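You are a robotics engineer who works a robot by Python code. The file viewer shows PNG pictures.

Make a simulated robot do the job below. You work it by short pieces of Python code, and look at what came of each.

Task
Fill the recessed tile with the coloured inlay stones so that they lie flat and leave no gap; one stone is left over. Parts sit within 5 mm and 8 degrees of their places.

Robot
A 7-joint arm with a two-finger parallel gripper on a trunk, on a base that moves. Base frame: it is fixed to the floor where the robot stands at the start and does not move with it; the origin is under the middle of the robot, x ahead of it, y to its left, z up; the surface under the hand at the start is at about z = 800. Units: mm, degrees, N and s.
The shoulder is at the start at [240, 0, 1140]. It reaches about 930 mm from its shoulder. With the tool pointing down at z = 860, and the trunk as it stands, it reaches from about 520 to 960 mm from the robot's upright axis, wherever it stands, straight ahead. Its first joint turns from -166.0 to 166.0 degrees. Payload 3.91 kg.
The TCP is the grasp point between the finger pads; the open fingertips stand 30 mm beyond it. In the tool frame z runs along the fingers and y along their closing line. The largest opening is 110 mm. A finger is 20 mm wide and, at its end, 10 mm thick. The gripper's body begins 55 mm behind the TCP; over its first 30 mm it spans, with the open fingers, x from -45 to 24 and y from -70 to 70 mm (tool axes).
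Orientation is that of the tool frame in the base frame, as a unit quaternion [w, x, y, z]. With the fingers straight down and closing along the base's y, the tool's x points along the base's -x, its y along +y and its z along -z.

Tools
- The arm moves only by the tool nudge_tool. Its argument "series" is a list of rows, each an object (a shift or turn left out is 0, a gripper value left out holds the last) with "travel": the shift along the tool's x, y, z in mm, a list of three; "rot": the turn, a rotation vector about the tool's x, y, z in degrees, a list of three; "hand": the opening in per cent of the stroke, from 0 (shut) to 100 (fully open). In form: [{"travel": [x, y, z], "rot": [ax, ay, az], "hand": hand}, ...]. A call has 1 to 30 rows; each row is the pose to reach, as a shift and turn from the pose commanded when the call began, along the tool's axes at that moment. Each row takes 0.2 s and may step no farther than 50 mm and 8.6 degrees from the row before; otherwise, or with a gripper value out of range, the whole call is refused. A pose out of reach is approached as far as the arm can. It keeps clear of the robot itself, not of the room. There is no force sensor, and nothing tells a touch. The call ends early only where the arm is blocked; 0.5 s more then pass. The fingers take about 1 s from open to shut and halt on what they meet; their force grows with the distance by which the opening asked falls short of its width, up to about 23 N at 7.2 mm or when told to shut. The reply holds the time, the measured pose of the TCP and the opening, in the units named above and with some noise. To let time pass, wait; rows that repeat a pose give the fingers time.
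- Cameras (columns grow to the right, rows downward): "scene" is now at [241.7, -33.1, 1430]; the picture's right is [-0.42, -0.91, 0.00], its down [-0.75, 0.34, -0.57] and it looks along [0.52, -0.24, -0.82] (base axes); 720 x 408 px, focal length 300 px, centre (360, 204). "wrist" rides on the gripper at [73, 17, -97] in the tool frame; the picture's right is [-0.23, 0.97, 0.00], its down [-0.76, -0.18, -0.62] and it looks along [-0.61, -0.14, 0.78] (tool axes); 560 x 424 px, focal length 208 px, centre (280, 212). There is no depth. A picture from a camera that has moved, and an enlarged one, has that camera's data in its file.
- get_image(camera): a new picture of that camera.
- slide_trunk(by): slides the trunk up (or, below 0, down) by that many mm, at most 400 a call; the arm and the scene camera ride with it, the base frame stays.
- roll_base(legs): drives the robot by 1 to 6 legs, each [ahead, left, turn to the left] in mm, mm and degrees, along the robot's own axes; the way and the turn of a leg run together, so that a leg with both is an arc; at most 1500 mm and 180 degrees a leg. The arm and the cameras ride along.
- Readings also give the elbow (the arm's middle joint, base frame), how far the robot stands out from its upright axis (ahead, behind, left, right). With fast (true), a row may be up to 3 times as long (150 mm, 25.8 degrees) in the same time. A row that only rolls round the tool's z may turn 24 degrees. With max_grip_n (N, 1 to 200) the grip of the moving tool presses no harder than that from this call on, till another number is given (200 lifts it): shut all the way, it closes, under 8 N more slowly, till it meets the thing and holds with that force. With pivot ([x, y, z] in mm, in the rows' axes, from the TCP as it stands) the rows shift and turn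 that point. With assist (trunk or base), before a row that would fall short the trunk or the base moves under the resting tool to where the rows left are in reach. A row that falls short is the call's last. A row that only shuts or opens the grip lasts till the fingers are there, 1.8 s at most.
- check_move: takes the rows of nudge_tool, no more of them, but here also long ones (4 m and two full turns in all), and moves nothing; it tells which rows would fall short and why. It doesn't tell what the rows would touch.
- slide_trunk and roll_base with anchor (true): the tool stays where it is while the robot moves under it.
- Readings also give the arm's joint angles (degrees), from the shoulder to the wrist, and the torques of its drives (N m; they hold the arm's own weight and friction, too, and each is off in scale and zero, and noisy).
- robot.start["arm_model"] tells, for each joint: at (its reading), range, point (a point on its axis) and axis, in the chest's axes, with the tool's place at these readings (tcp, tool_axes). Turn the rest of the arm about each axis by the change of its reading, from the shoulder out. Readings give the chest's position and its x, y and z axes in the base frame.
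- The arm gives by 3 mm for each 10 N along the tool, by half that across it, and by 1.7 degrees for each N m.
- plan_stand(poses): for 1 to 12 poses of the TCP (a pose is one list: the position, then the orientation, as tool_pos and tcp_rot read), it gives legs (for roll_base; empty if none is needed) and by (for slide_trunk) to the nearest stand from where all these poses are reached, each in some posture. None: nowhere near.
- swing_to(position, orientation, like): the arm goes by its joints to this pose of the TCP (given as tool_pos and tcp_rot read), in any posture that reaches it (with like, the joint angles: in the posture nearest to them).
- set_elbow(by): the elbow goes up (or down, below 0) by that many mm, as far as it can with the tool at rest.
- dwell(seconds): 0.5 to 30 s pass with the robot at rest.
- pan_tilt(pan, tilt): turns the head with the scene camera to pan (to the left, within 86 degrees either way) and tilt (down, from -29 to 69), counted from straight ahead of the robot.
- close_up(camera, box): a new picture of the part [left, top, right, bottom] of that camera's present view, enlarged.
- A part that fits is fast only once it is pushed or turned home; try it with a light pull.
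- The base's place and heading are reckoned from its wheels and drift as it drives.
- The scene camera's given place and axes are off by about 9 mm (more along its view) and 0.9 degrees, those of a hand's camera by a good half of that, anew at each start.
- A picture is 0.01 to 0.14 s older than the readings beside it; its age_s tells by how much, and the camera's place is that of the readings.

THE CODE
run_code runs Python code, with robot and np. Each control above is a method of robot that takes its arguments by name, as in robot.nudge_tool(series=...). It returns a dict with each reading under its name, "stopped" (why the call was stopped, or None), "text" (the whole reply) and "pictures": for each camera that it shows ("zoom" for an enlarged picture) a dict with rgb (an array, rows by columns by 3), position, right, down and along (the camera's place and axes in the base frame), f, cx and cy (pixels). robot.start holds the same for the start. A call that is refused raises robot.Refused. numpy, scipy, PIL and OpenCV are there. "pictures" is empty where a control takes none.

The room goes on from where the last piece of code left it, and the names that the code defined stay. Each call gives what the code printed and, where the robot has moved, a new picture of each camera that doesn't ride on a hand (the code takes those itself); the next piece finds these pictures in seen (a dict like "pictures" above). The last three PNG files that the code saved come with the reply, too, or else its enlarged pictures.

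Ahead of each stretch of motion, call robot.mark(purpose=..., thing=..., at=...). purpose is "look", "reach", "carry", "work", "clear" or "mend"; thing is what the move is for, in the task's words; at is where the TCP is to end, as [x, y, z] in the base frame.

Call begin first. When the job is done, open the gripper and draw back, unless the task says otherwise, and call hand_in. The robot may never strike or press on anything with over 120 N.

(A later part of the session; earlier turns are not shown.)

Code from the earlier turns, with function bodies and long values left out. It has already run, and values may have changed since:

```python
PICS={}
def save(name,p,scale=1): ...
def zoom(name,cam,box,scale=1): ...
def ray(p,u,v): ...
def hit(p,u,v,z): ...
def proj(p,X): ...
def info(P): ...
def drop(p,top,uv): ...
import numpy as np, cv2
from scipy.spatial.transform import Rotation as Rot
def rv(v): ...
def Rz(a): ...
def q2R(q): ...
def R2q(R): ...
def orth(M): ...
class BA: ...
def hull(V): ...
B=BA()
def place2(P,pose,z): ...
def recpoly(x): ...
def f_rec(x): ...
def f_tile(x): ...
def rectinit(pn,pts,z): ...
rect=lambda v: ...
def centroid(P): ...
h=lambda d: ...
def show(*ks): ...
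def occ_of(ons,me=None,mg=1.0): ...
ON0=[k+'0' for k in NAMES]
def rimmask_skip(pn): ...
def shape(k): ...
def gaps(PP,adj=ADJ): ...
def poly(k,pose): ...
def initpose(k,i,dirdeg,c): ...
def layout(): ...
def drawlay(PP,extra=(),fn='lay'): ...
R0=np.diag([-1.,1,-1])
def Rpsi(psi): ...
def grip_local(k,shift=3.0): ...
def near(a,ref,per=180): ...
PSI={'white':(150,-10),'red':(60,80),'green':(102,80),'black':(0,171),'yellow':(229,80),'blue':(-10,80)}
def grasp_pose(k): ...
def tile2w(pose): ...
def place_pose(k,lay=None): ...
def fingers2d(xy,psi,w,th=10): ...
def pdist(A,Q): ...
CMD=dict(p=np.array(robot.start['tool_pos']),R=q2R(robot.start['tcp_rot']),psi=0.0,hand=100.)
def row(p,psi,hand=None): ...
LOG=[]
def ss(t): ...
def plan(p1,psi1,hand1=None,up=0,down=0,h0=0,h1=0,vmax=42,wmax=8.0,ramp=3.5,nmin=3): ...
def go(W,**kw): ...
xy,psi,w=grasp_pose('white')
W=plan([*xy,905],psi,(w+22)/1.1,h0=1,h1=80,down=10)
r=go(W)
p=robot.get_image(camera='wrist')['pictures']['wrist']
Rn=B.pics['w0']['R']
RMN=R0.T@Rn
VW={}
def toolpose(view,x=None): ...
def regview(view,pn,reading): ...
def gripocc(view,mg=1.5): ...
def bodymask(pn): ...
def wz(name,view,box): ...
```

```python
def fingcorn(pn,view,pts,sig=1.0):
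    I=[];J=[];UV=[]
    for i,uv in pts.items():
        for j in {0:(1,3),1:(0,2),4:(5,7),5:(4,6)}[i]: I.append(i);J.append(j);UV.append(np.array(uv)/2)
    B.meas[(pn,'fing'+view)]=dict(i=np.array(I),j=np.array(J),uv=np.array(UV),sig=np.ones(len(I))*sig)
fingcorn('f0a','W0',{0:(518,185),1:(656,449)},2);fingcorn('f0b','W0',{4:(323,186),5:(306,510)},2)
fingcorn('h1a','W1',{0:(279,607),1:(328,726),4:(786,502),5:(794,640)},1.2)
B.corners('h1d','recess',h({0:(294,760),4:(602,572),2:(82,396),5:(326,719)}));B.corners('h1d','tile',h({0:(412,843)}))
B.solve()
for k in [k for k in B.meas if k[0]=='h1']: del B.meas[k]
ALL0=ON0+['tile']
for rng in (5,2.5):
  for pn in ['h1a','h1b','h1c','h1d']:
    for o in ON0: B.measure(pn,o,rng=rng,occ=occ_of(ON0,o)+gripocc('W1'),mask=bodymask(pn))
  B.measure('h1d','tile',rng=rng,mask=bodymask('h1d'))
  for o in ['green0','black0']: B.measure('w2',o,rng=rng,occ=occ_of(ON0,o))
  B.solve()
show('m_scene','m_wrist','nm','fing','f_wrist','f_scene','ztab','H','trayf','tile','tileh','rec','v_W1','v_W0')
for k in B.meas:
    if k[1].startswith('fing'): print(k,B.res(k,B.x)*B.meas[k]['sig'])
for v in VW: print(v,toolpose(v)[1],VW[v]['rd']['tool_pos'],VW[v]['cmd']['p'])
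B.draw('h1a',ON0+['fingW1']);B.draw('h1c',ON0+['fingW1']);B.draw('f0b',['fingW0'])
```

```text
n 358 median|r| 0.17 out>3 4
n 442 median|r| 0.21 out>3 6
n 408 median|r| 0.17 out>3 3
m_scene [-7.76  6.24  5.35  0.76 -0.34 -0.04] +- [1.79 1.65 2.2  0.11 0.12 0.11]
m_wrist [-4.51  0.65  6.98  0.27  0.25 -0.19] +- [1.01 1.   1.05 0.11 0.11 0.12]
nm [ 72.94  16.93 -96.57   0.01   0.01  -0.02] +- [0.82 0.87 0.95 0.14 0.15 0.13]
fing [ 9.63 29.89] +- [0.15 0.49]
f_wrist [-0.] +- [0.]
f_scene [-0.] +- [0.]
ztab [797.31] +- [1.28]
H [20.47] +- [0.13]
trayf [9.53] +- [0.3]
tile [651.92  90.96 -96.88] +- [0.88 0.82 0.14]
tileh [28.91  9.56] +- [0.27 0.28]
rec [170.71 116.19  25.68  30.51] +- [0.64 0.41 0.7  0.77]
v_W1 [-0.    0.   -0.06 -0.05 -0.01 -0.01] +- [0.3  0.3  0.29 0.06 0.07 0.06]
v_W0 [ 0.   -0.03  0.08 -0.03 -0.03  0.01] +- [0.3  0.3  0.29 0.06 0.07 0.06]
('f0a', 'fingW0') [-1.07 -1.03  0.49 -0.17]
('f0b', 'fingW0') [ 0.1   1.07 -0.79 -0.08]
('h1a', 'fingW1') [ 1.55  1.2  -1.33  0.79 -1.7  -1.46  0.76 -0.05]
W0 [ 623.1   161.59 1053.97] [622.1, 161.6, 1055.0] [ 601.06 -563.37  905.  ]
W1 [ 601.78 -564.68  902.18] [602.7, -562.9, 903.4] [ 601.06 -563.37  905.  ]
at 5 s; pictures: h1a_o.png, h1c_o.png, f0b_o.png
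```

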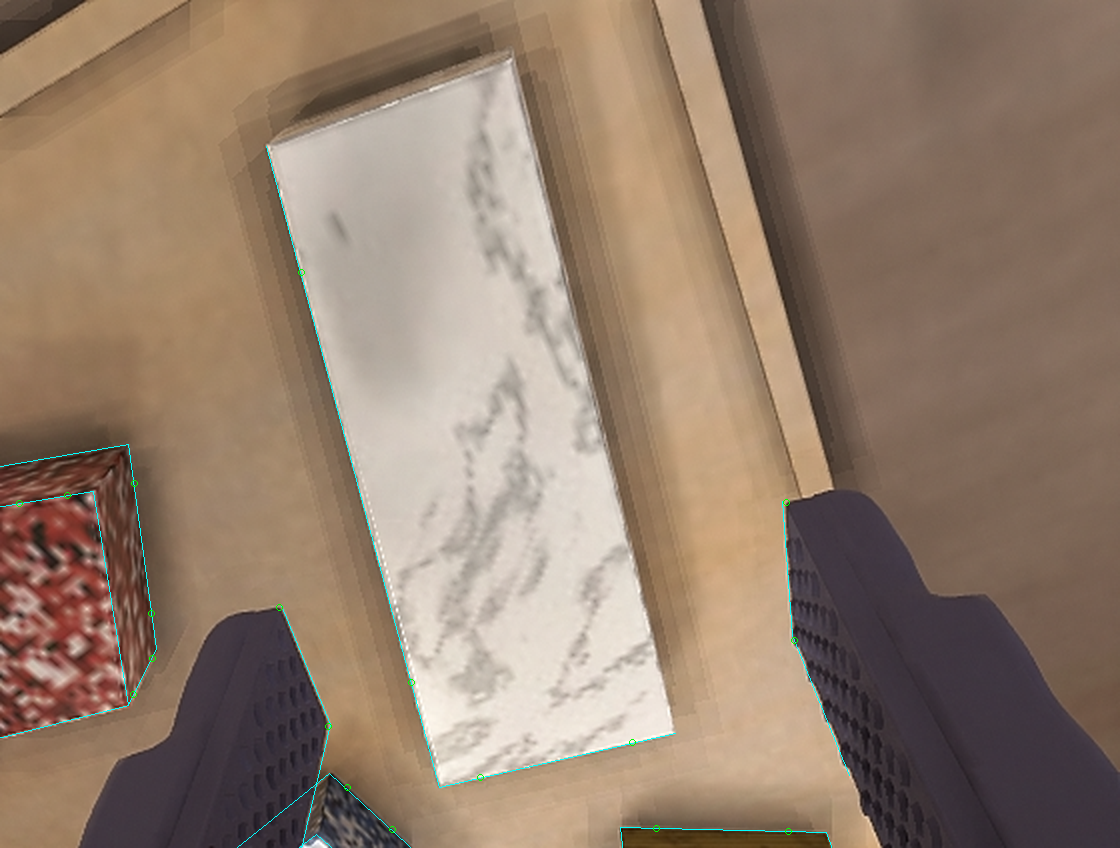

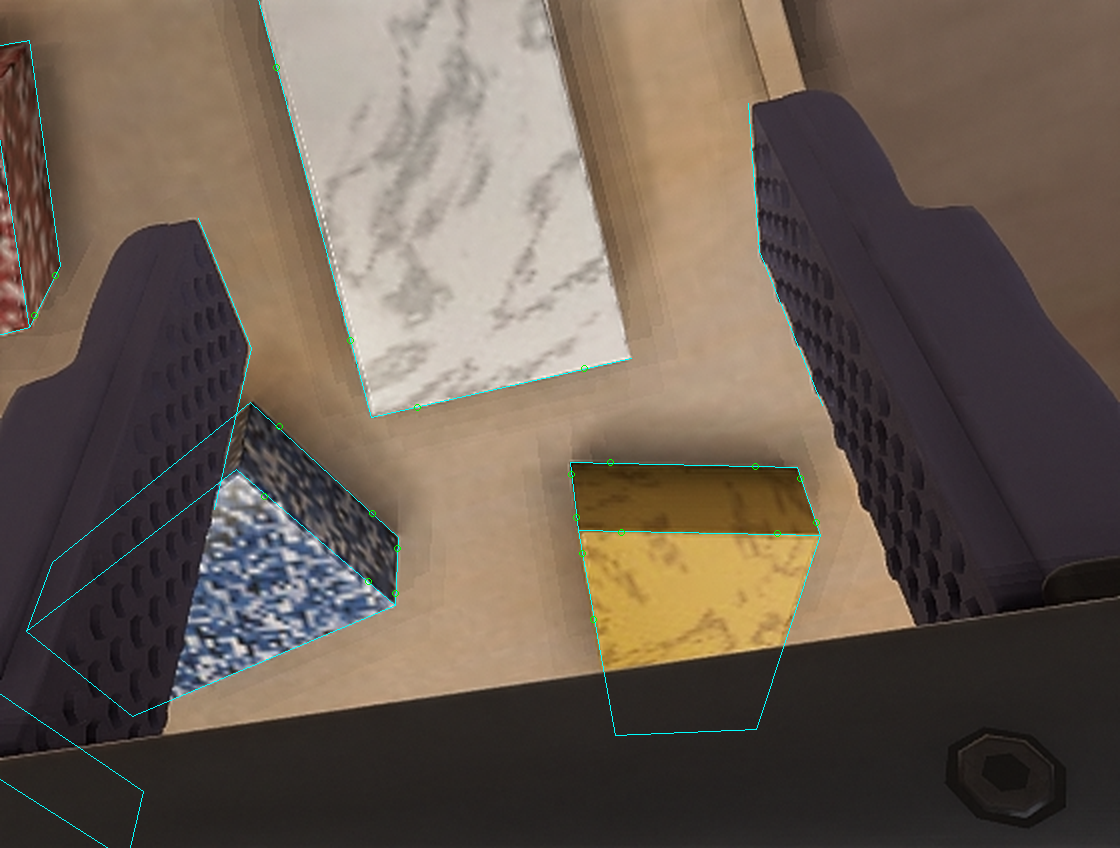

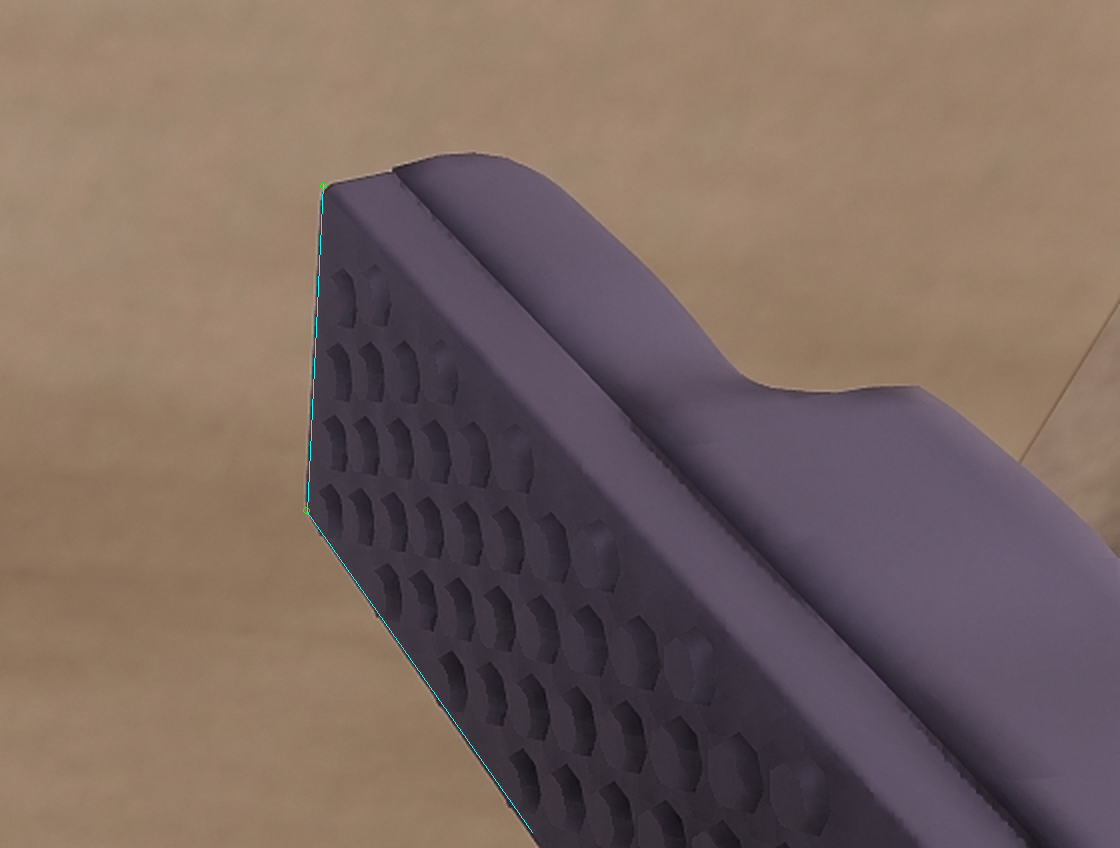

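```python
B.add('dw',0,1.5)
def mkfing(view):
    def f(x):
        Rt,tt=toolpose(view,x);hw,zt=x['fing'];w=(VW[view]['w']+x['dw'][0])/2
        return np.array([(hw,-w,zt),(-hw,-w,zt),(-hw,-w,0),(hw,-w,0),(hw,w,zt),(-hw,w,zt),(-hw,w,0),(hw,w,0)])@Rt.T+tt
    B.obj['fing'+view]=dict(fn=f,keys=['nm','fing','dw','v_'+view],edges=[(0,1),(1,2),(4,5),(5,6)])
mkfing('W0');mkfing('W1');B.solve()
show('m_scene','m_wrist','nm','fing','dw','ztab','H','trayf','tileh','rec')
for k in B.meas:
    if k[1].startswith('fing'): print(k,B.res(k,B.x)*B.meas[k]['sig'])
def yawof(R): M=R@R0.T;return np.degrees(np.arctan2(M[1,0]-M[0,1],M[0,0]+M[1,1]))
def cmd_for(view,pos,psi):
    Rt,tt=toolpose(view);c=VW[view]['cmd']
    return c['p']+np.array(pos)-tt, c['psi']+(psi-yawof(Rt)+180)%360-180
def ztop0(): return B.x['ztab'][0]+B.x['trayf'][0]+B.x['H'][0]
xy,psi,w=grasp_pose('white');tg=[*xy,ztop0()-7.5+B.x['fing'][1]]
print(tg,psi,toolpose('W1')[1],cmd_for('W1',tg,psi))
```

```text
n 408 median|r| 0.17 out>3 3
m_scene [-7.24  5.6   3.46  0.77 -0.37 -0.1 ] +- [1.8  1.67 2.31 0.11 0.12 0.11]
m_wrist [-4.47  1.06  5.24  0.26  0.29 -0.24] +- [1.01 1.02 1.23 0.11 0.11 0.12]
nm [ 73.27  16.87 -96.72   0.01   0.02   0.01] +- [0.83 0.87 0.95 0.14 0.15 0.13]
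fing [ 9.77 29.93] +- [0.16 0.49]
dw [1.51] +- [0.55]
ztab [798.64] +- [1.38]
H [20.49] +- [0.13]
trayf [9.55] +- [0.3]
tileh [28.95  9.57] +- [0.28 0.28]
rec [170.87 116.31  25.7   30.53] +- [0.64 0.41 0.7  0.77]
('f0a', 'fingW0') [-0.56 -0.65  0.09  0.09]
('f0b', 'fingW0') [-0.36  0.25 -0.29 -0.81]
('h1a', 'fingW1') [ 0.56  0.35 -0.37 -0.1  -0.5  -0.36 -0.3   0.96]
[np.float64(605.2711742071219), np.float64(-557.55482465978), np.float64(851.113397174581)] 150.12017307159556 [ 601.4  -564.62  902.02] (array([ 604.94, -556.31,  854.09]), np.float64(150.15819655771259))
at 5 s; pictures: none, as the robot has not moved
```

```python
def approach(p1,psi1,hand=None,fr=0.6,N=5):
    # straight in from a hover; the sideways part is done in the first part of the way
    p0=CMD['p'];p1=np.array(p1,float);W=[]
    for t in np.arange(1,N+1)/N:
        a=ss(t/fr);b=ss(t)
        W.append((np.r_[p0[:2]+(p1-p0)[:2]*a,p0[2]+(p1[2]-p0[2])*b],CMD['psi']+(psi1-CMD['psi'])*a,CMD['hand'] if hand is None else hand))
    return W
def newview(view,r,boxes,vs=(0.3,0.08)):
    p=robot.get_image(camera='wrist')['pictures']['wrist'];PICS[view]=p;B.addpic(view,p,'wrist',view,vs);regview(view,view,r);mkfing(view)
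    for i,b in enumerate(boxes): wz(view+'abcdefg'[i],view,b)
    return [view+'abcdefg'[i] for i in range(len(boxes))]
pc,psc=cmd_for('W1',tg,psi)
r=go(approach(pc,psc))
pns=newview('W2',r,[[170,30,400,204],[190,140,390,291],[20,120,240,286]])
print(toolpose('W2')[1])
for pn in pns: B.draw(pn,ON0+['fingW2'])
```

```text
t 6.5 cmd [ 604.94 -556.31  854.09] 150.16 | err [ 0.46  0.21 -0.29] [ 0.    0.   -0.07] w 64.2 
  q [30.8, 92.6, 110.7, 55.1, 75.6, 74.7, -53.5] chest [140.9, -0.1, 1141.2] base [-0.3, 1.7, 0.2]
W2 cam in tool(reading) [ 72.67  17.04 -95.5 ] [-0.   -0.03  0.  ]
[ 604.71 -555.93  852.64]
at 6 s; pictures: scene, W2a_o.png, W2b_o.png, W2c_o.png
```

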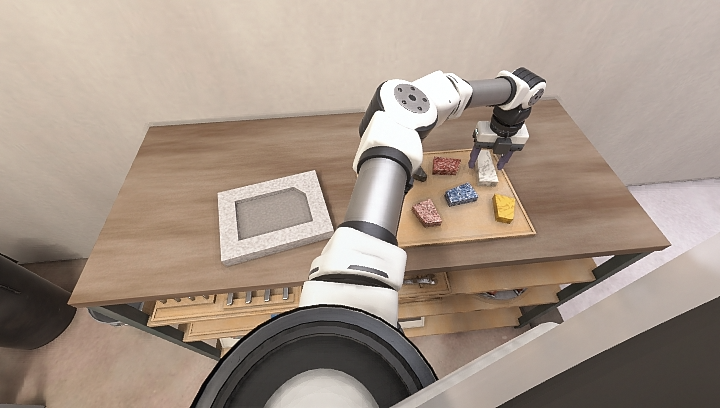

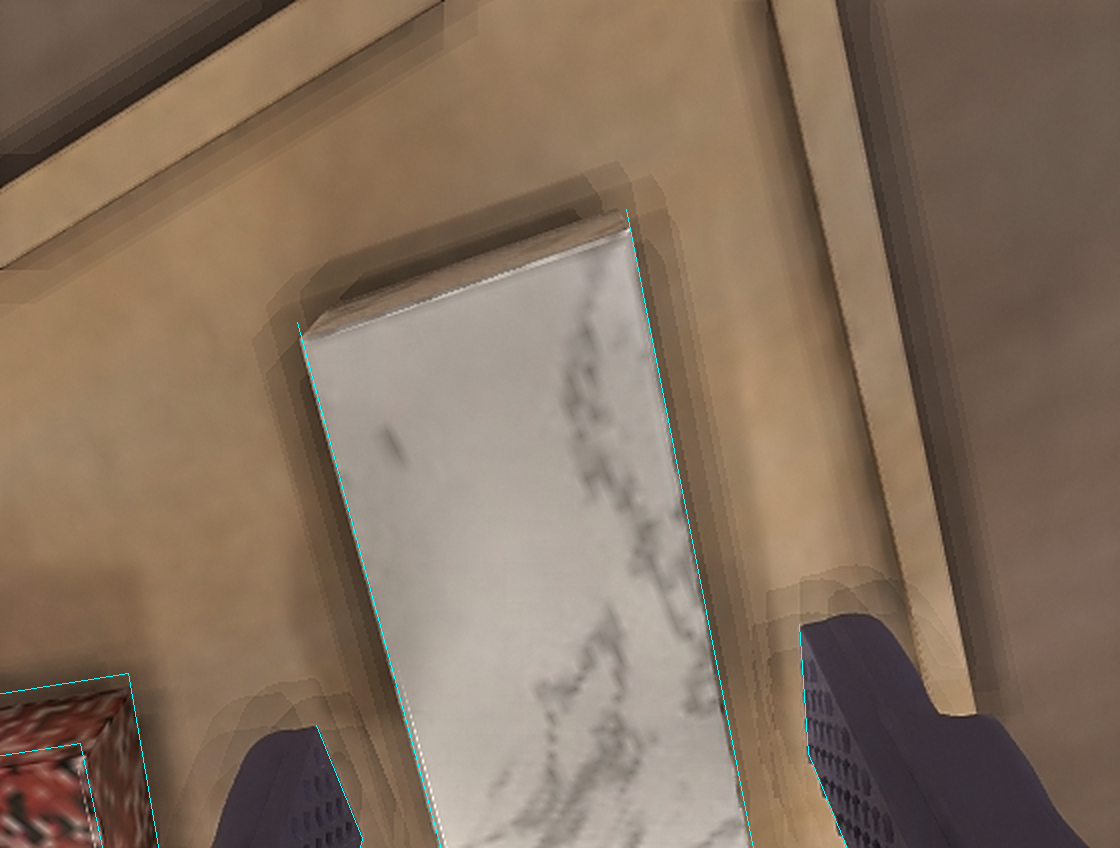

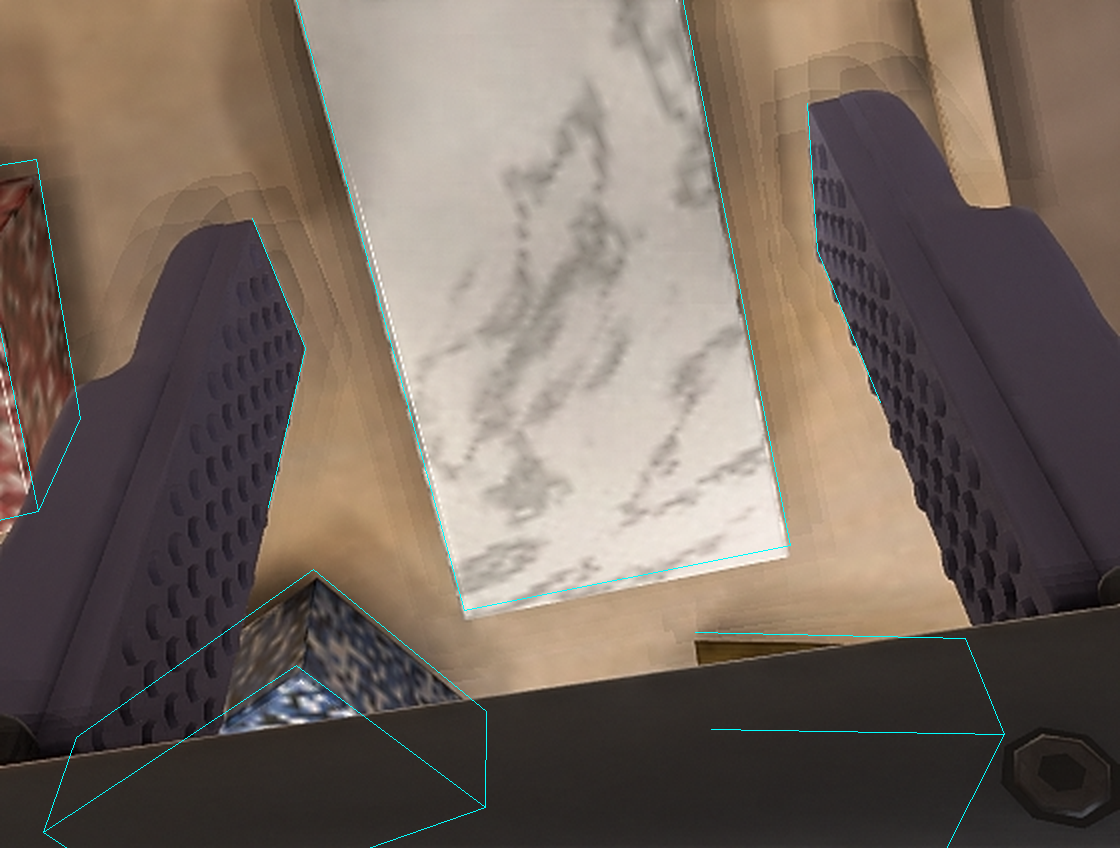

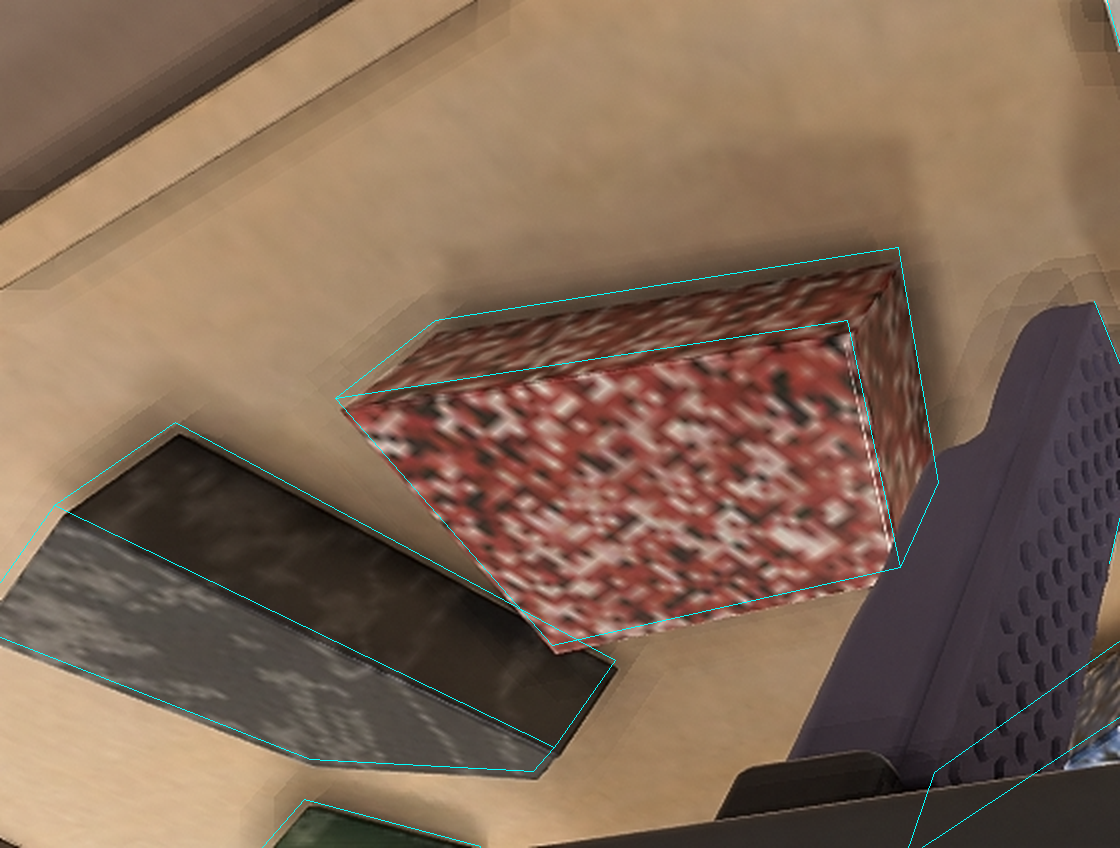

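```python
for v in ['W1','W2']: B.pr['v_'+v]=(np.zeros(6),np.array([.8]*3+[.12]*3))
B.corners('W2a','white0',h({0:(303,339),1:(629,231)}));B.corners('W2b','white0',h({2:(787,555),3:(467,620)}))
B.corners('W2c','red0',h({0:(342,408),3:(556,655),5:(896,262)}));B.corners('W2c','black0',h({6:(180,435),3:(540,780)}))
B.solve()
def meas_all(pns,view,ons,occons,rngs=(4,2.5),free=None,extraocc=()):
    for rng in rngs:
        for pn in pns:
            wr=B.pics[pn]['cam']=='wrist'
            for o in ons:
                B.measure(pn,o,rng=rng,occ=occ_of(occons,o)+(gripocc(view) if view else [])+list(extraocc),mask=bodymask(pn) if wr else None,sig=0.7 if wr else 0.5)
        B.solve(free=free)
meas_all(pns,'W2',ON0,ON0)
show('m_scene','m_wrist','nm','fing','dw','ztab','H','trayf','tileh','rec','v_W0','v_W1','v_W2')
Rt,tt=toolpose('W2');print('tool',tt,yawof(Rt),'depth',ztop0()-(tt[2]-B.x['fing'][1]),'want',grasp_pose('white'))
B.draw('W2c',ON0);B.draw('W2b',ON0)
```

```text
n 426 median|r| 0.19 out>3 3
n 468 median|r| 0.2 out>3 3
n 454 median|r| 0.17 out>3 3
m_scene [-7.39  5.92  3.59  0.78 -0.36 -0.07] +- [1.79 1.64 2.32 0.11 0.12 0.12]
m_wrist [-4.53  0.84  5.12  0.22  0.28 -0.21] +- [1.   1.02 1.23 0.12 0.11 0.12]
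nm [ 73.14  16.91 -96.71   0.01   0.01  -0.  ] +- [0.83 0.87 0.95 0.14 0.15 0.13]
fing [ 9.77 29.93] +- [0.16 0.49]
dw [1.55] +- [0.55]
ztab [798.79] +- [1.42]
H [20.51] +- [0.12]
trayf [9.53] +- [0.3]
tileh [28.94  9.56] +- [0.27 0.28]
rec [170.81 116.28  25.72  30.54] +- [0.65 0.41 0.71 0.77]
v_W0 [ 0.01 -0.03  0.08 -0.02 -0.02  0.02] +- [0.3  0.3  0.29 0.06 0.07 0.06]
v_W1 [-0.67  0.62 -0.02 -0.08 -0.03  0.01] +- [0.6  0.58 0.54 0.08 0.09 0.07]
v_W2 [ 0.6  -0.58 -0.42 -0.    0.01 -0.03] +- [0.59 0.58 0.55 0.09 0.1  0.08]
tool [ 605.48 -556.51  852.21] 150.0541909319442 depth 6.54736502749472 want (array([ 604.77, -557.09]), np.float64(150.04878366102926), np.float64(41.45206464781467))
at 6 s; pictures: W2c_o.png, W2b_o.png
```

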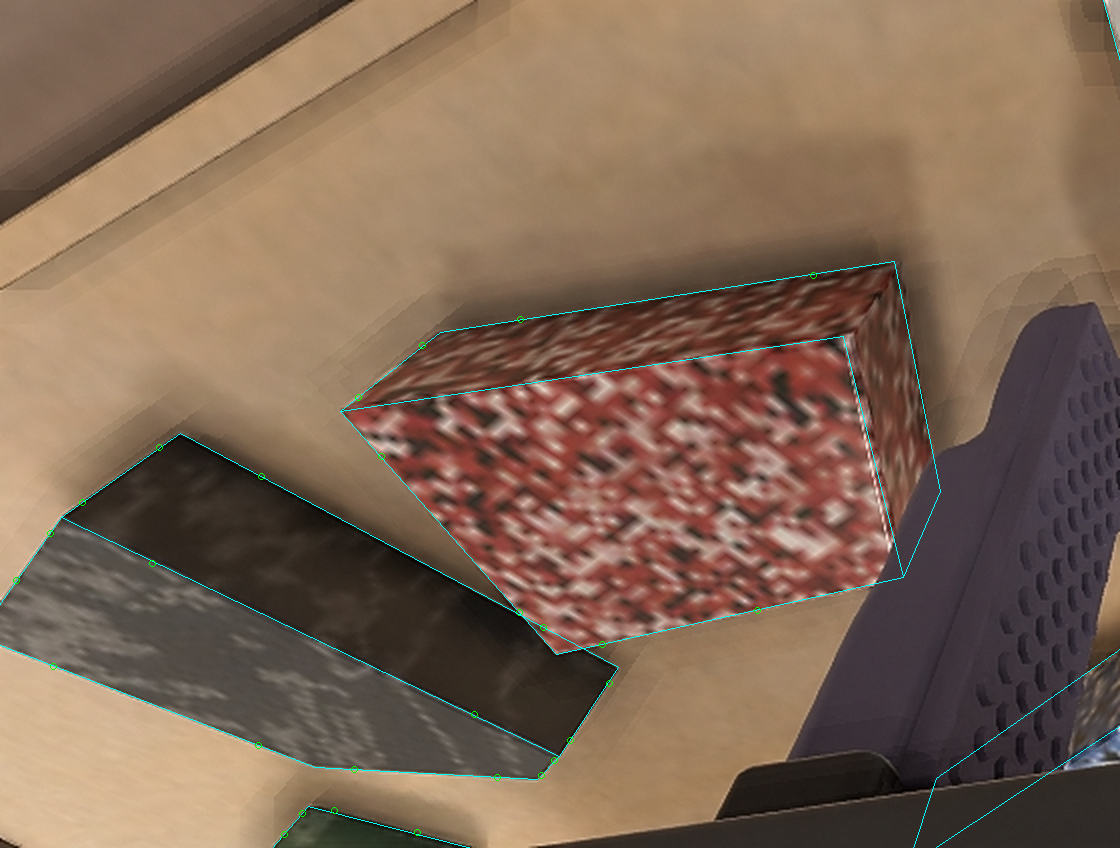

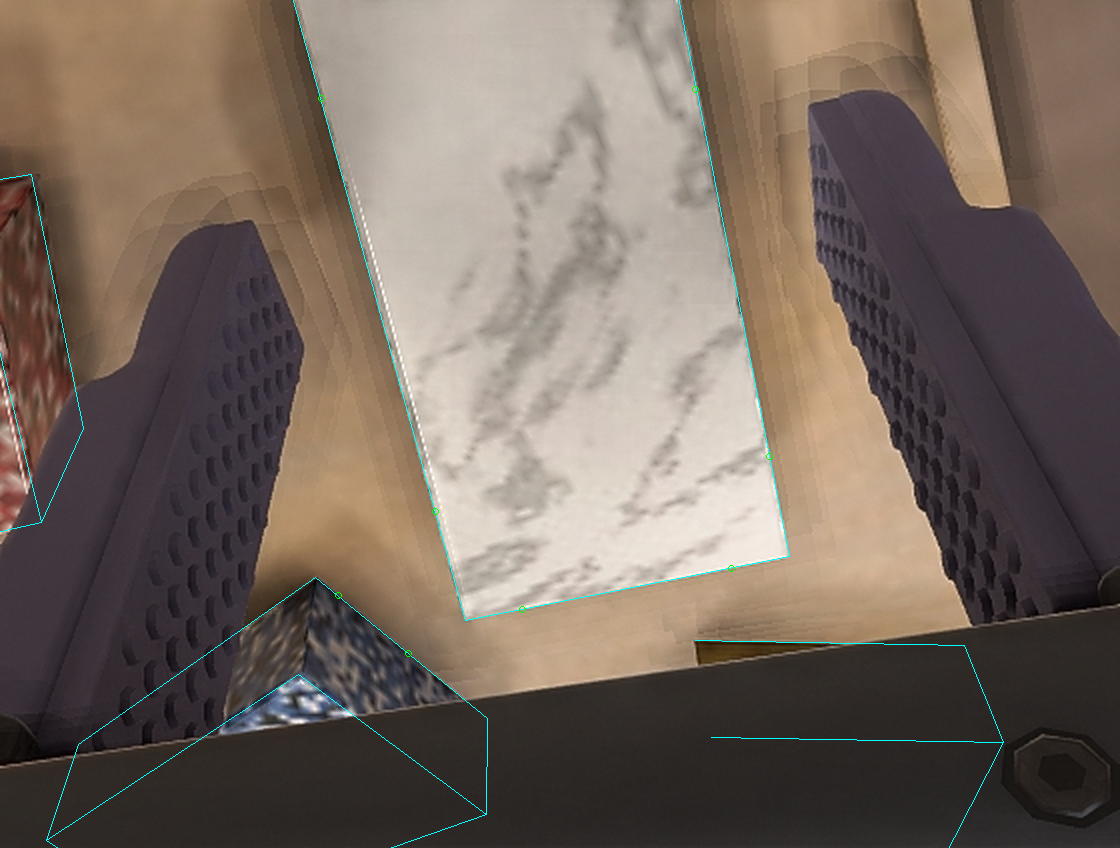

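```python
def grip(view,k,depth):
    xy,psi,w=grasp_pose(k);pc,psc=cmd_for(view,[*xy,ztop0()-depth+B.x['fing'][1]],psi)
    print('shift',pc-CMD['p'],psc-CMD['psi'])
    robot.mark(purpose='reach',thing=k+' inlay stone',at=[float(v) for v in pc])
    return go([(pc,psc,CMD['hand']),(pc,psc,0.)]),w
r,w=grip('W2','white',8.0)
print('expected',w)
pns=newview('W3',r,[[170,30,400,204],[190,140,390,291],[20,120,240,286]],vs=(.8,.12))
for pn in pns[:2]: B.draw(pn,ON0+['fingW3'])
```

```text
shift [-0.71 -0.58 -1.45] -0.005407270914929541
t 7.9 cmd [ 604.22 -556.89  852.64] 150.15 | err [ 0.98  0.69 -0.24] [-0.14 -0.08 -0.06] w 42.5 
  q [30.8, 92.5, 110.8, 55.2, 75.7, 74.5, -53.7] chest [140.8, -0.1, 1141.2] base [-0.3, 1.7, 0.2]
expected 41.45206464781467
W3 cam in tool(reading) [ 73.19  18.27 -95.4 ] [-0.03 -0.04  0.02]
at 8 s; pictures: scene, W3a_o.png, W3b_o.png
```

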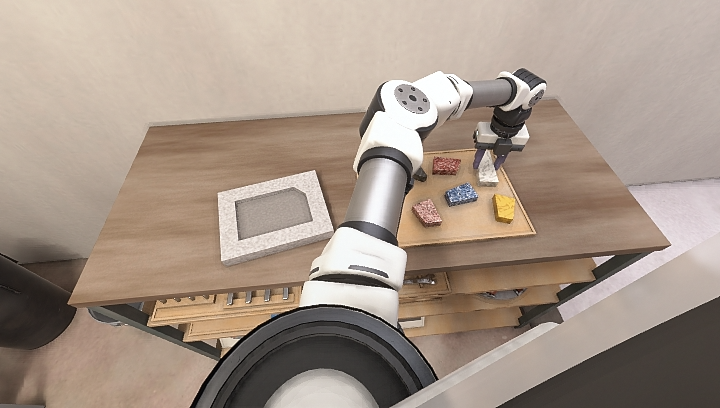

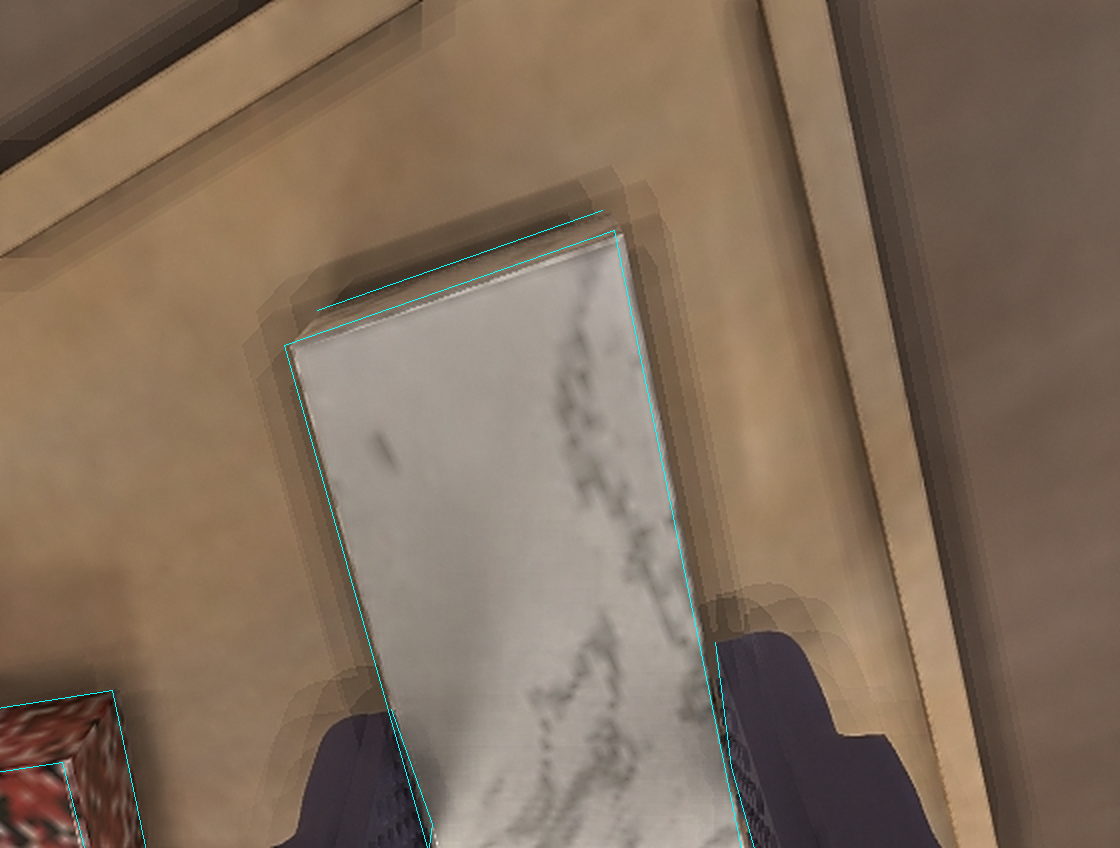

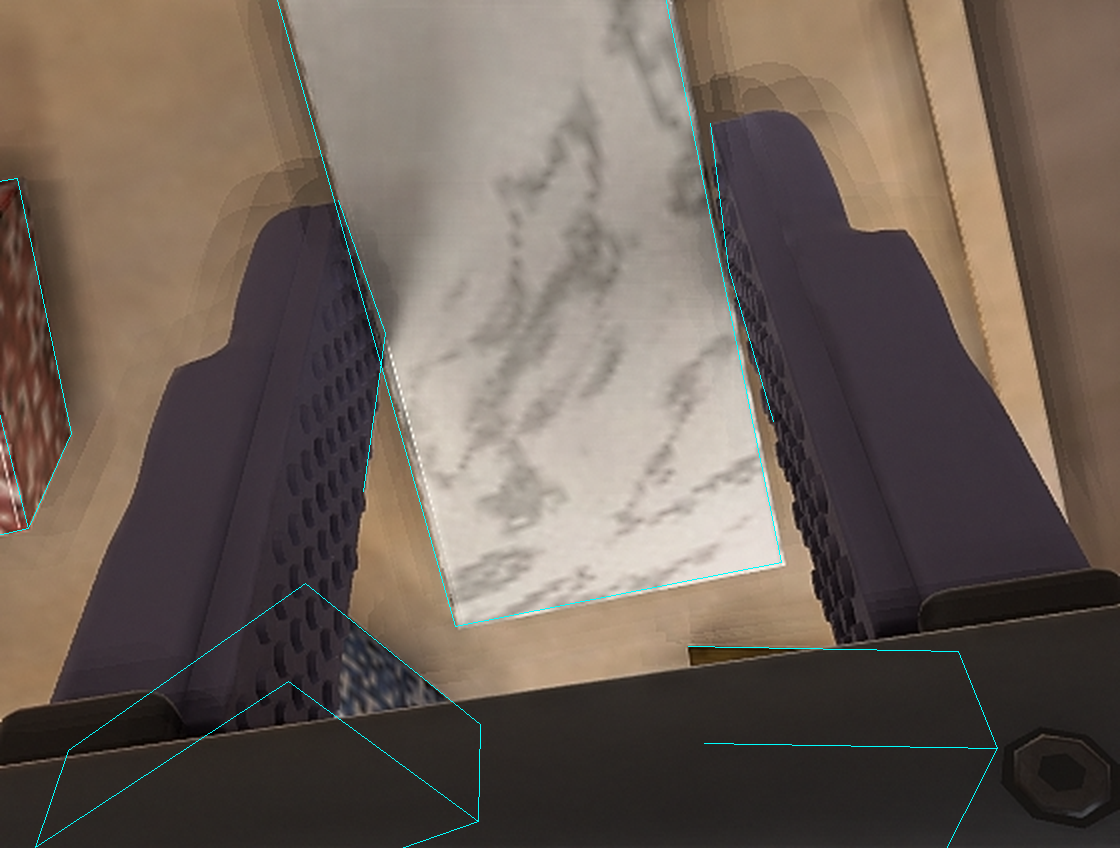

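```python
def held(k,view,init=None):
    # pose of the stone's top face in a z-up frame riding with the tool
    key='g_'+k+view
    if init is None:
        Rt,tt=toolpose(view);Ru=Rt@R0.T;p=B.x['p0_'+k]
        init=np.r_[Ru.T@(np.array([p[0],p[1],ztop0()])-tt),0,0,p[2]-yawof(Rt)]
    B.add(key,init,[3,3,1.5,2,2,3])
    def f(x):
        Rt,tt=toolpose(view,x);g=x[key];P=x['sh_'+k].reshape(-1,2);n=len(P)
        V=np.r_[np.c_[P,np.zeros(n)],np.c_[P,-np.ones(n)*x['H'][0]]]@(rv([g[3],g[4],0])@Rz(g[5])).T+g[:3]
        return V@(Rt@R0.T).T+tt
    B.obj[k+view]=dict(fn=f,keys=[key,'sh_'+k,'H','nm','v_'+view]);return k+view,key
on,gk=held('white','W3')
rest=[o for o in ON0 if o!='white0']
meas_all(pns,'W3',rest+[on],rest+[on],rngs=(6,3));show(gk,'v_W3')
def tool_for(k,g,lay,zbot):
    # tool position and yaw that put the stone (in-hand pose g) at lay (tile frame), its underside's middle at zbot
    p=tile2w(lay);psi=near(p[2]-g[5],PSI[k][1],360)
    mid=g[:3]+rv([g[3],g[4],0])@np.array([0,0,-B.x['H'][0]])*np.array([.75,.75,1])
    return np.array([p[0],p[1],zbot])-Rz(psi)@mid,psi
zrim=lambda:B.x['ztab'][0]+B.x['tileh'][0]
zfloor=lambda:zrim()-B.x['tileh'][1]
LAY,g_=layout();print(g_)
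def carry(k,view,gk,zbot,up=28,h0=40,h1=40):
    pos,psi=tool_for(k,B.x[gk],LAY[k],zbot);pc,psc=cmd_for(view,pos,psi)
    psc=near(psc,psi,360)
    W=plan(pc,psc,None,up=up,down=10,h0=h0,h1=h1)
    c=robot.check_move(series=[row(*x) for x in W])['text'];print(len(W),c,pc,psc)
    assert 'every row' in c
    robot.mark(purpose='carry',thing=k+' inlay stone',at=[float(pc[0]),float(pc[1]),float(pc[2]-(zbot-zfloor()))])
    return go(W)
def cmd_for(view,pos,psi):
    Rt,tt=toolpose(view);c=VW[view]['cmd'];e=(yawof(Rt)-c['psi']+180)%360-180
    return c['p']+np.array(pos)-tt, psi-e
r=carry('white','W3',gk,zrim()+14)
pns=newview('W4',r,[[150,30,400,219],[190,140,390,291],[10,60,270,257]],vs=(.8,.12))
on,gk4=held('white','W4',B.x[gk])
for pn in ['W4']+pns[:2]: B.draw(pn,[on,'recess','tile'])
```

```text
n 516 median|r| 0.21 out>3 4
n 512 median|r| 0.2 out>3 3
g_whiteW3 [   3.3    -0.24  -22.11   -0.07   -0.06 -150.17] +- [1.94 1.92 0.86 0.82 0.53 1.59]
v_W3 [-0.16 -0.24 -0.08  0.06 -0.    0.01] +- [0.52 0.52 0.54 0.09 0.11 0.09]
[1.28 1.59]
25 every row is in reach [706.05  63.03 885.9 ] -10.129238197794734
t 13.2 cmd [706.05  63.03 885.9 ] -10.13 | err [0.05 1.77 1.6 ] [-0.1   0.12  0.15] w 42.5 
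  q [-60.7, 98.8, 103.8, 109.4, 86.0, 74.1, 142.9] chest [141.1, -0.2, 1141.1] base [-0.3, 1.7, 0.2]
W4 cam in tool(reading) [ 73.81  16.07 -94.9 ] [ 0.02  0.04 -0.01]
at 13 s; pictures: scene, W4_o.png, W4a_o.png, W4b_o.png
```

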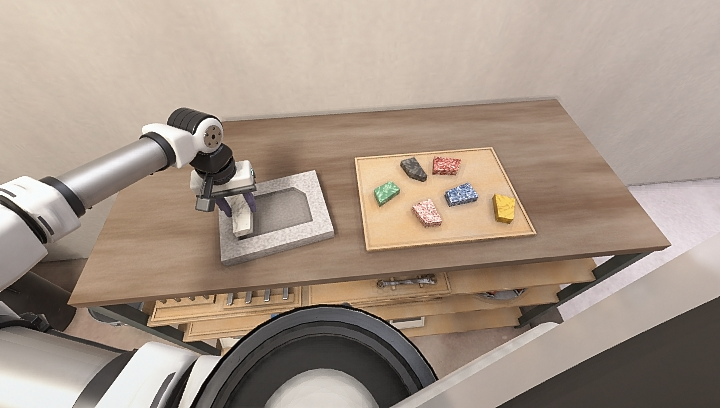

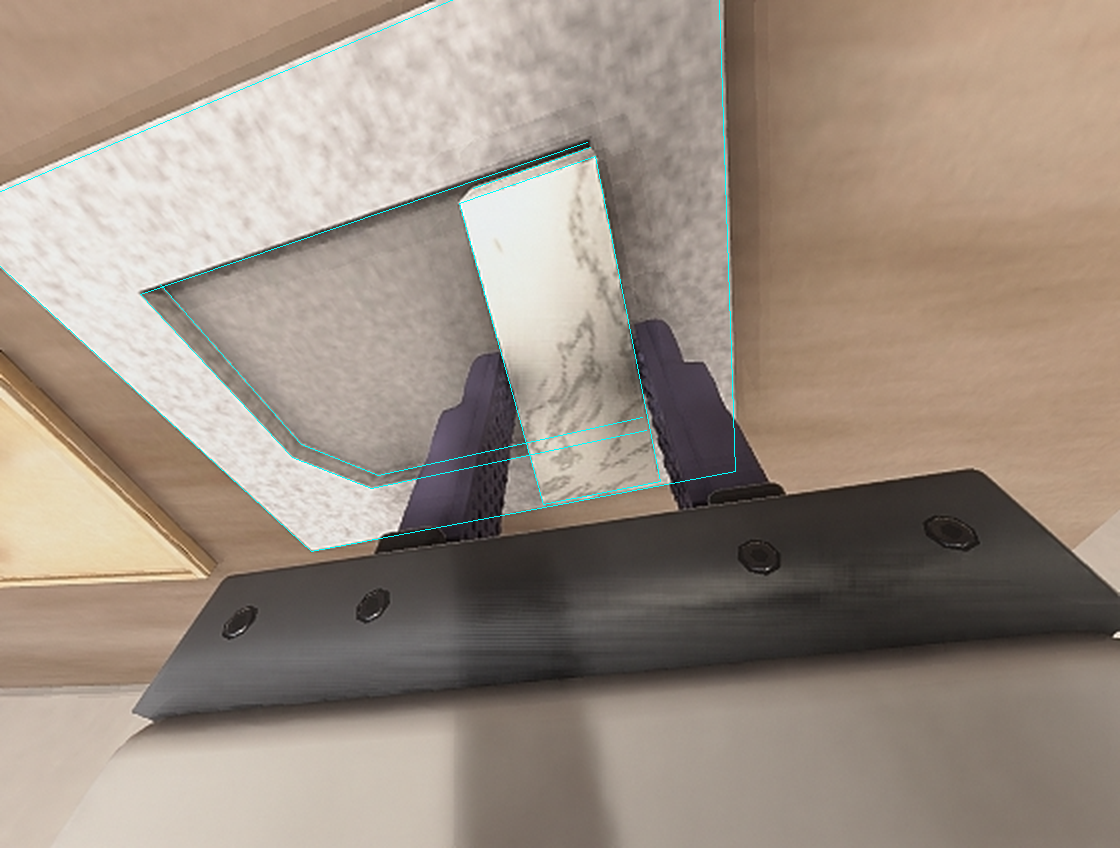

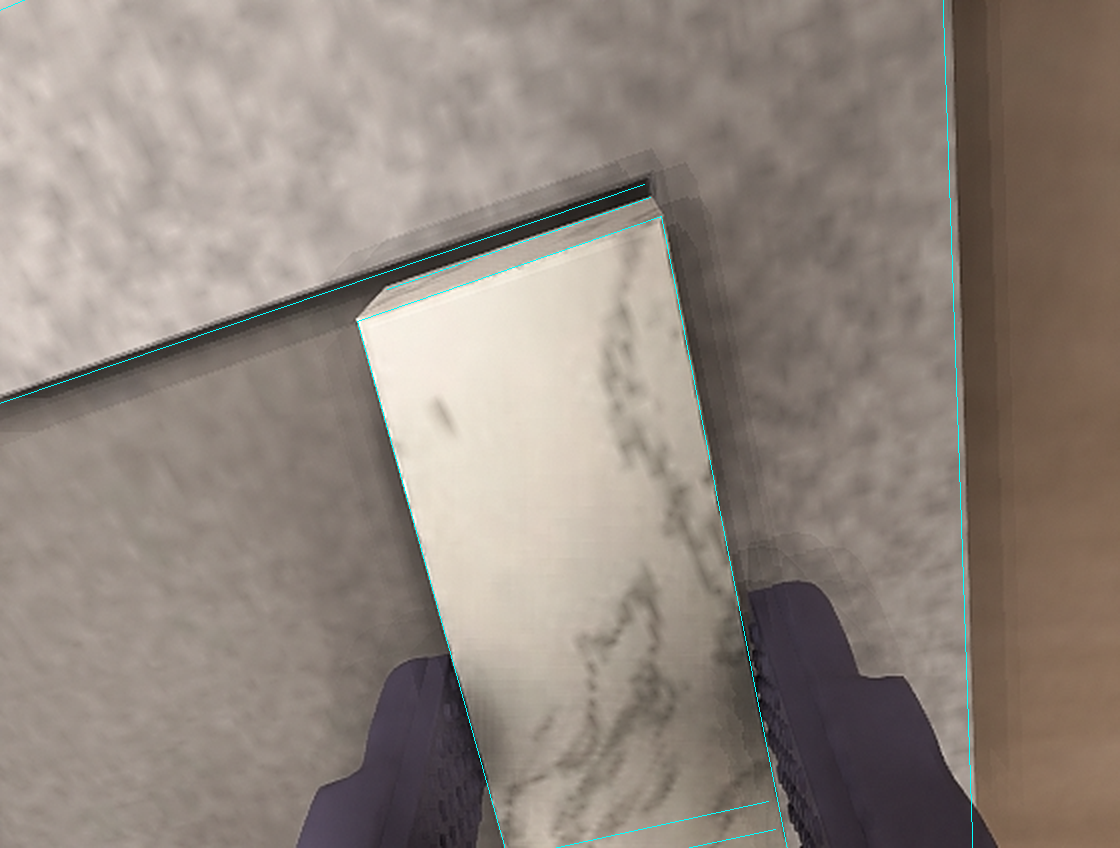

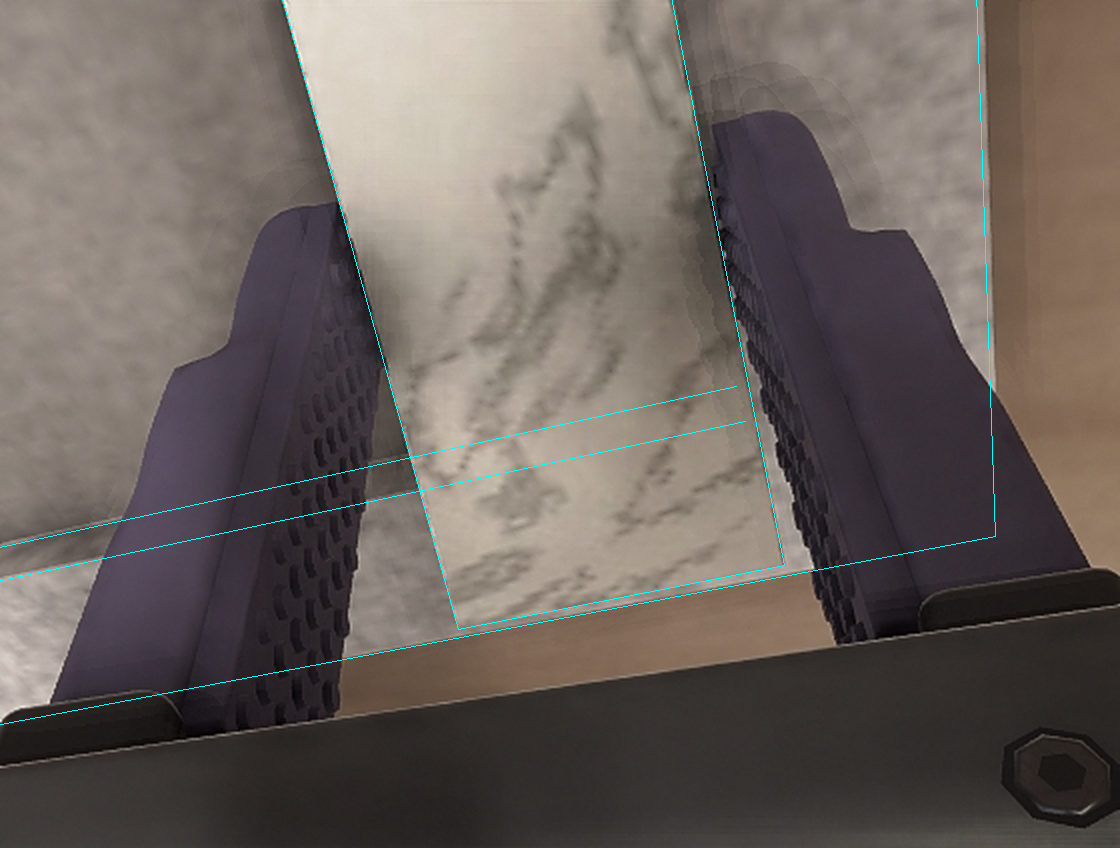

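```python
def sz(name,view,box):
    p=robot.close_up(camera='scene',box=[float(b) for b in box])['pictures']['zoom'];PICS[name]=p;B.addpic(name,p,'scene',view,(.5,.06))
def camocc(view):
    Rt,tt=toolpose(view);box=lambda xs,ys,zs:np.array([(a,b,c) for a in xs for b in ys for c in zs],float)
    return [(hull(V@Rt.T+tt),2) for V in (box((-48,30),(-80,80),(-40,-200)),box((20,110),(-25,55),(-75,-200)))]
def tilemeas(pns,view,stones,rngs=(7,3),free=None):
    for rng in rngs:
        for pn in pns:
            wr=B.pics[pn]['cam']=='wrist';rg=rng if wr else min(rng,3)
            base=(gripocc(view) if view else [])+([] if wr or not view else camocc(view));mk=bodymask(pn) if wr else None
            for o in ['tile','recess']+stones:
                def m(uv,o=o):
                    return np.ones(len(uv),bool) if mk is None else mk(uv)
                skip=[]
                occ=occ_of(stones,o)+base+(rimocc(-0.3) if o!='tile' else [])
                B.measure(pn,o,rng=rg,occ=occ,mask=m,sig=0.7 if wr else 0.5)
        B.solve(free=free)
def rimocc(mg):
    V=B.verts('recess');out=[]
    for i in range(5):
        j=(i+1)%5;e=V[j]-V[i];n=np.array([-e[1],e[0],0])/np.linalg.norm(e)*30
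        Q=np.array([V[i],V[j],V[i]+n,V[j]+n]);out.append((hull(np.r_[Q,Q-[0,0,20]]),mg))
    return out
def intile(on):
    V=B.verts(on);t=B.x['tile'];return (V-[t[0],t[1],zfloor()])@Rz(t[2])
def report(ons):
    PP={k:intile(o)[len(shape(k)):,:2] for k,o in ons.items()}
    for k,o in ons.items(): print(k,'underside over floor',intile(o)[len(shape(k)):,2])
    print('; '.join(f'{a[0]}{a[1]}-{a[2]}{a[3]} {v[0]:.1f} {v[1]:.1f}' for a,v in gaps(PP).items()))
sz('S4','S4',[215,175,335,243])
B.extra['g43']=([gk,gk4],lambda x:(x['g_whiteW3']-x['g_whiteW4'])/np.array([.2,.2,.2,.2,.2,.1]))
tilemeas(pns+['S4'],'W4',[on])
show('m_wrist','nm','dw','ztab','H','trayf','tile','tileh','rec','v_W4','v_S4',gk4)
report({'white':on})
for v in VW: print(v,toolpose(v)[1]-VW[v]['cmd']['p'],toolpose(v)[1]-VW[v]['rd']['tool_pos'])
for pn in ['S4','W4a','W4c']: B.draw(pn,[on,'recess','tile'])
```

```text
n 584 median|r| 0.21 out>3 5
n 586 median|r| 0.2 out>3 3
m_wrist [-4.68  0.88  5.41  0.18  0.28 -0.22] +- [0.91 0.94 1.11 0.09 0.1  0.11]
nm [ 73.29  17.07 -96.71   0.01   0.02  -0.  ] +- [0.79 0.81 0.95 0.14 0.15 0.13]
dw [1.47] +- [0.49]
ztab [798.97] +- [1.26]
H [20.5] +- [0.11]
trayf [9.47] +- [0.28]
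tile [651.41  91.32 -96.86] +- [0.84 0.78 0.14]
tileh [29.01  9.5 ] +- [0.23 0.21]
rec [170.8  116.12  25.77  30.56] +- [0.52 0.35 0.45 0.52]
v_W4 [ 0.43 -0.61 -0.4   0.01 -0.04  0.04] +- [0.56 0.49 0.46 0.09 0.09 0.08]
v_S4 [ 0.08  0.05 -0.06 -0.   -0.   -0.  ] +- [0.4  0.42 0.43 0.04 0.03 0.04]
g_whiteW4 [   3.27   -0.26  -22.11    0.15    0.23 -150.19] +- [1.63 1.62 0.69 0.54 0.29 1.4 ]
white underside over floor [24.54 24.57 23.94 23.9 ]
white0-R3 1.1 0.7; white1-R4 0.9 0.5; white2-R0 1.9 1.8
W0 [ 22.31 724.96 148.79] [ 1.28 -0.02 -1.21]
W1 [-0.12 -0.32 -2.77] [-1.75 -0.79 -1.17]
W2 [ 0.61  0.15 -1.67] [ 0.15 -0.06 -1.38]
W3 [ 0.05 -0.36 -1.39] [-0.93 -1.05 -1.15]
W4 [-0.16  0.32 -0.58] [-0.21 -1.45 -2.19]
at 13 s; pictures: S4_o.png, W4a_o.png, W4c_o.png
```

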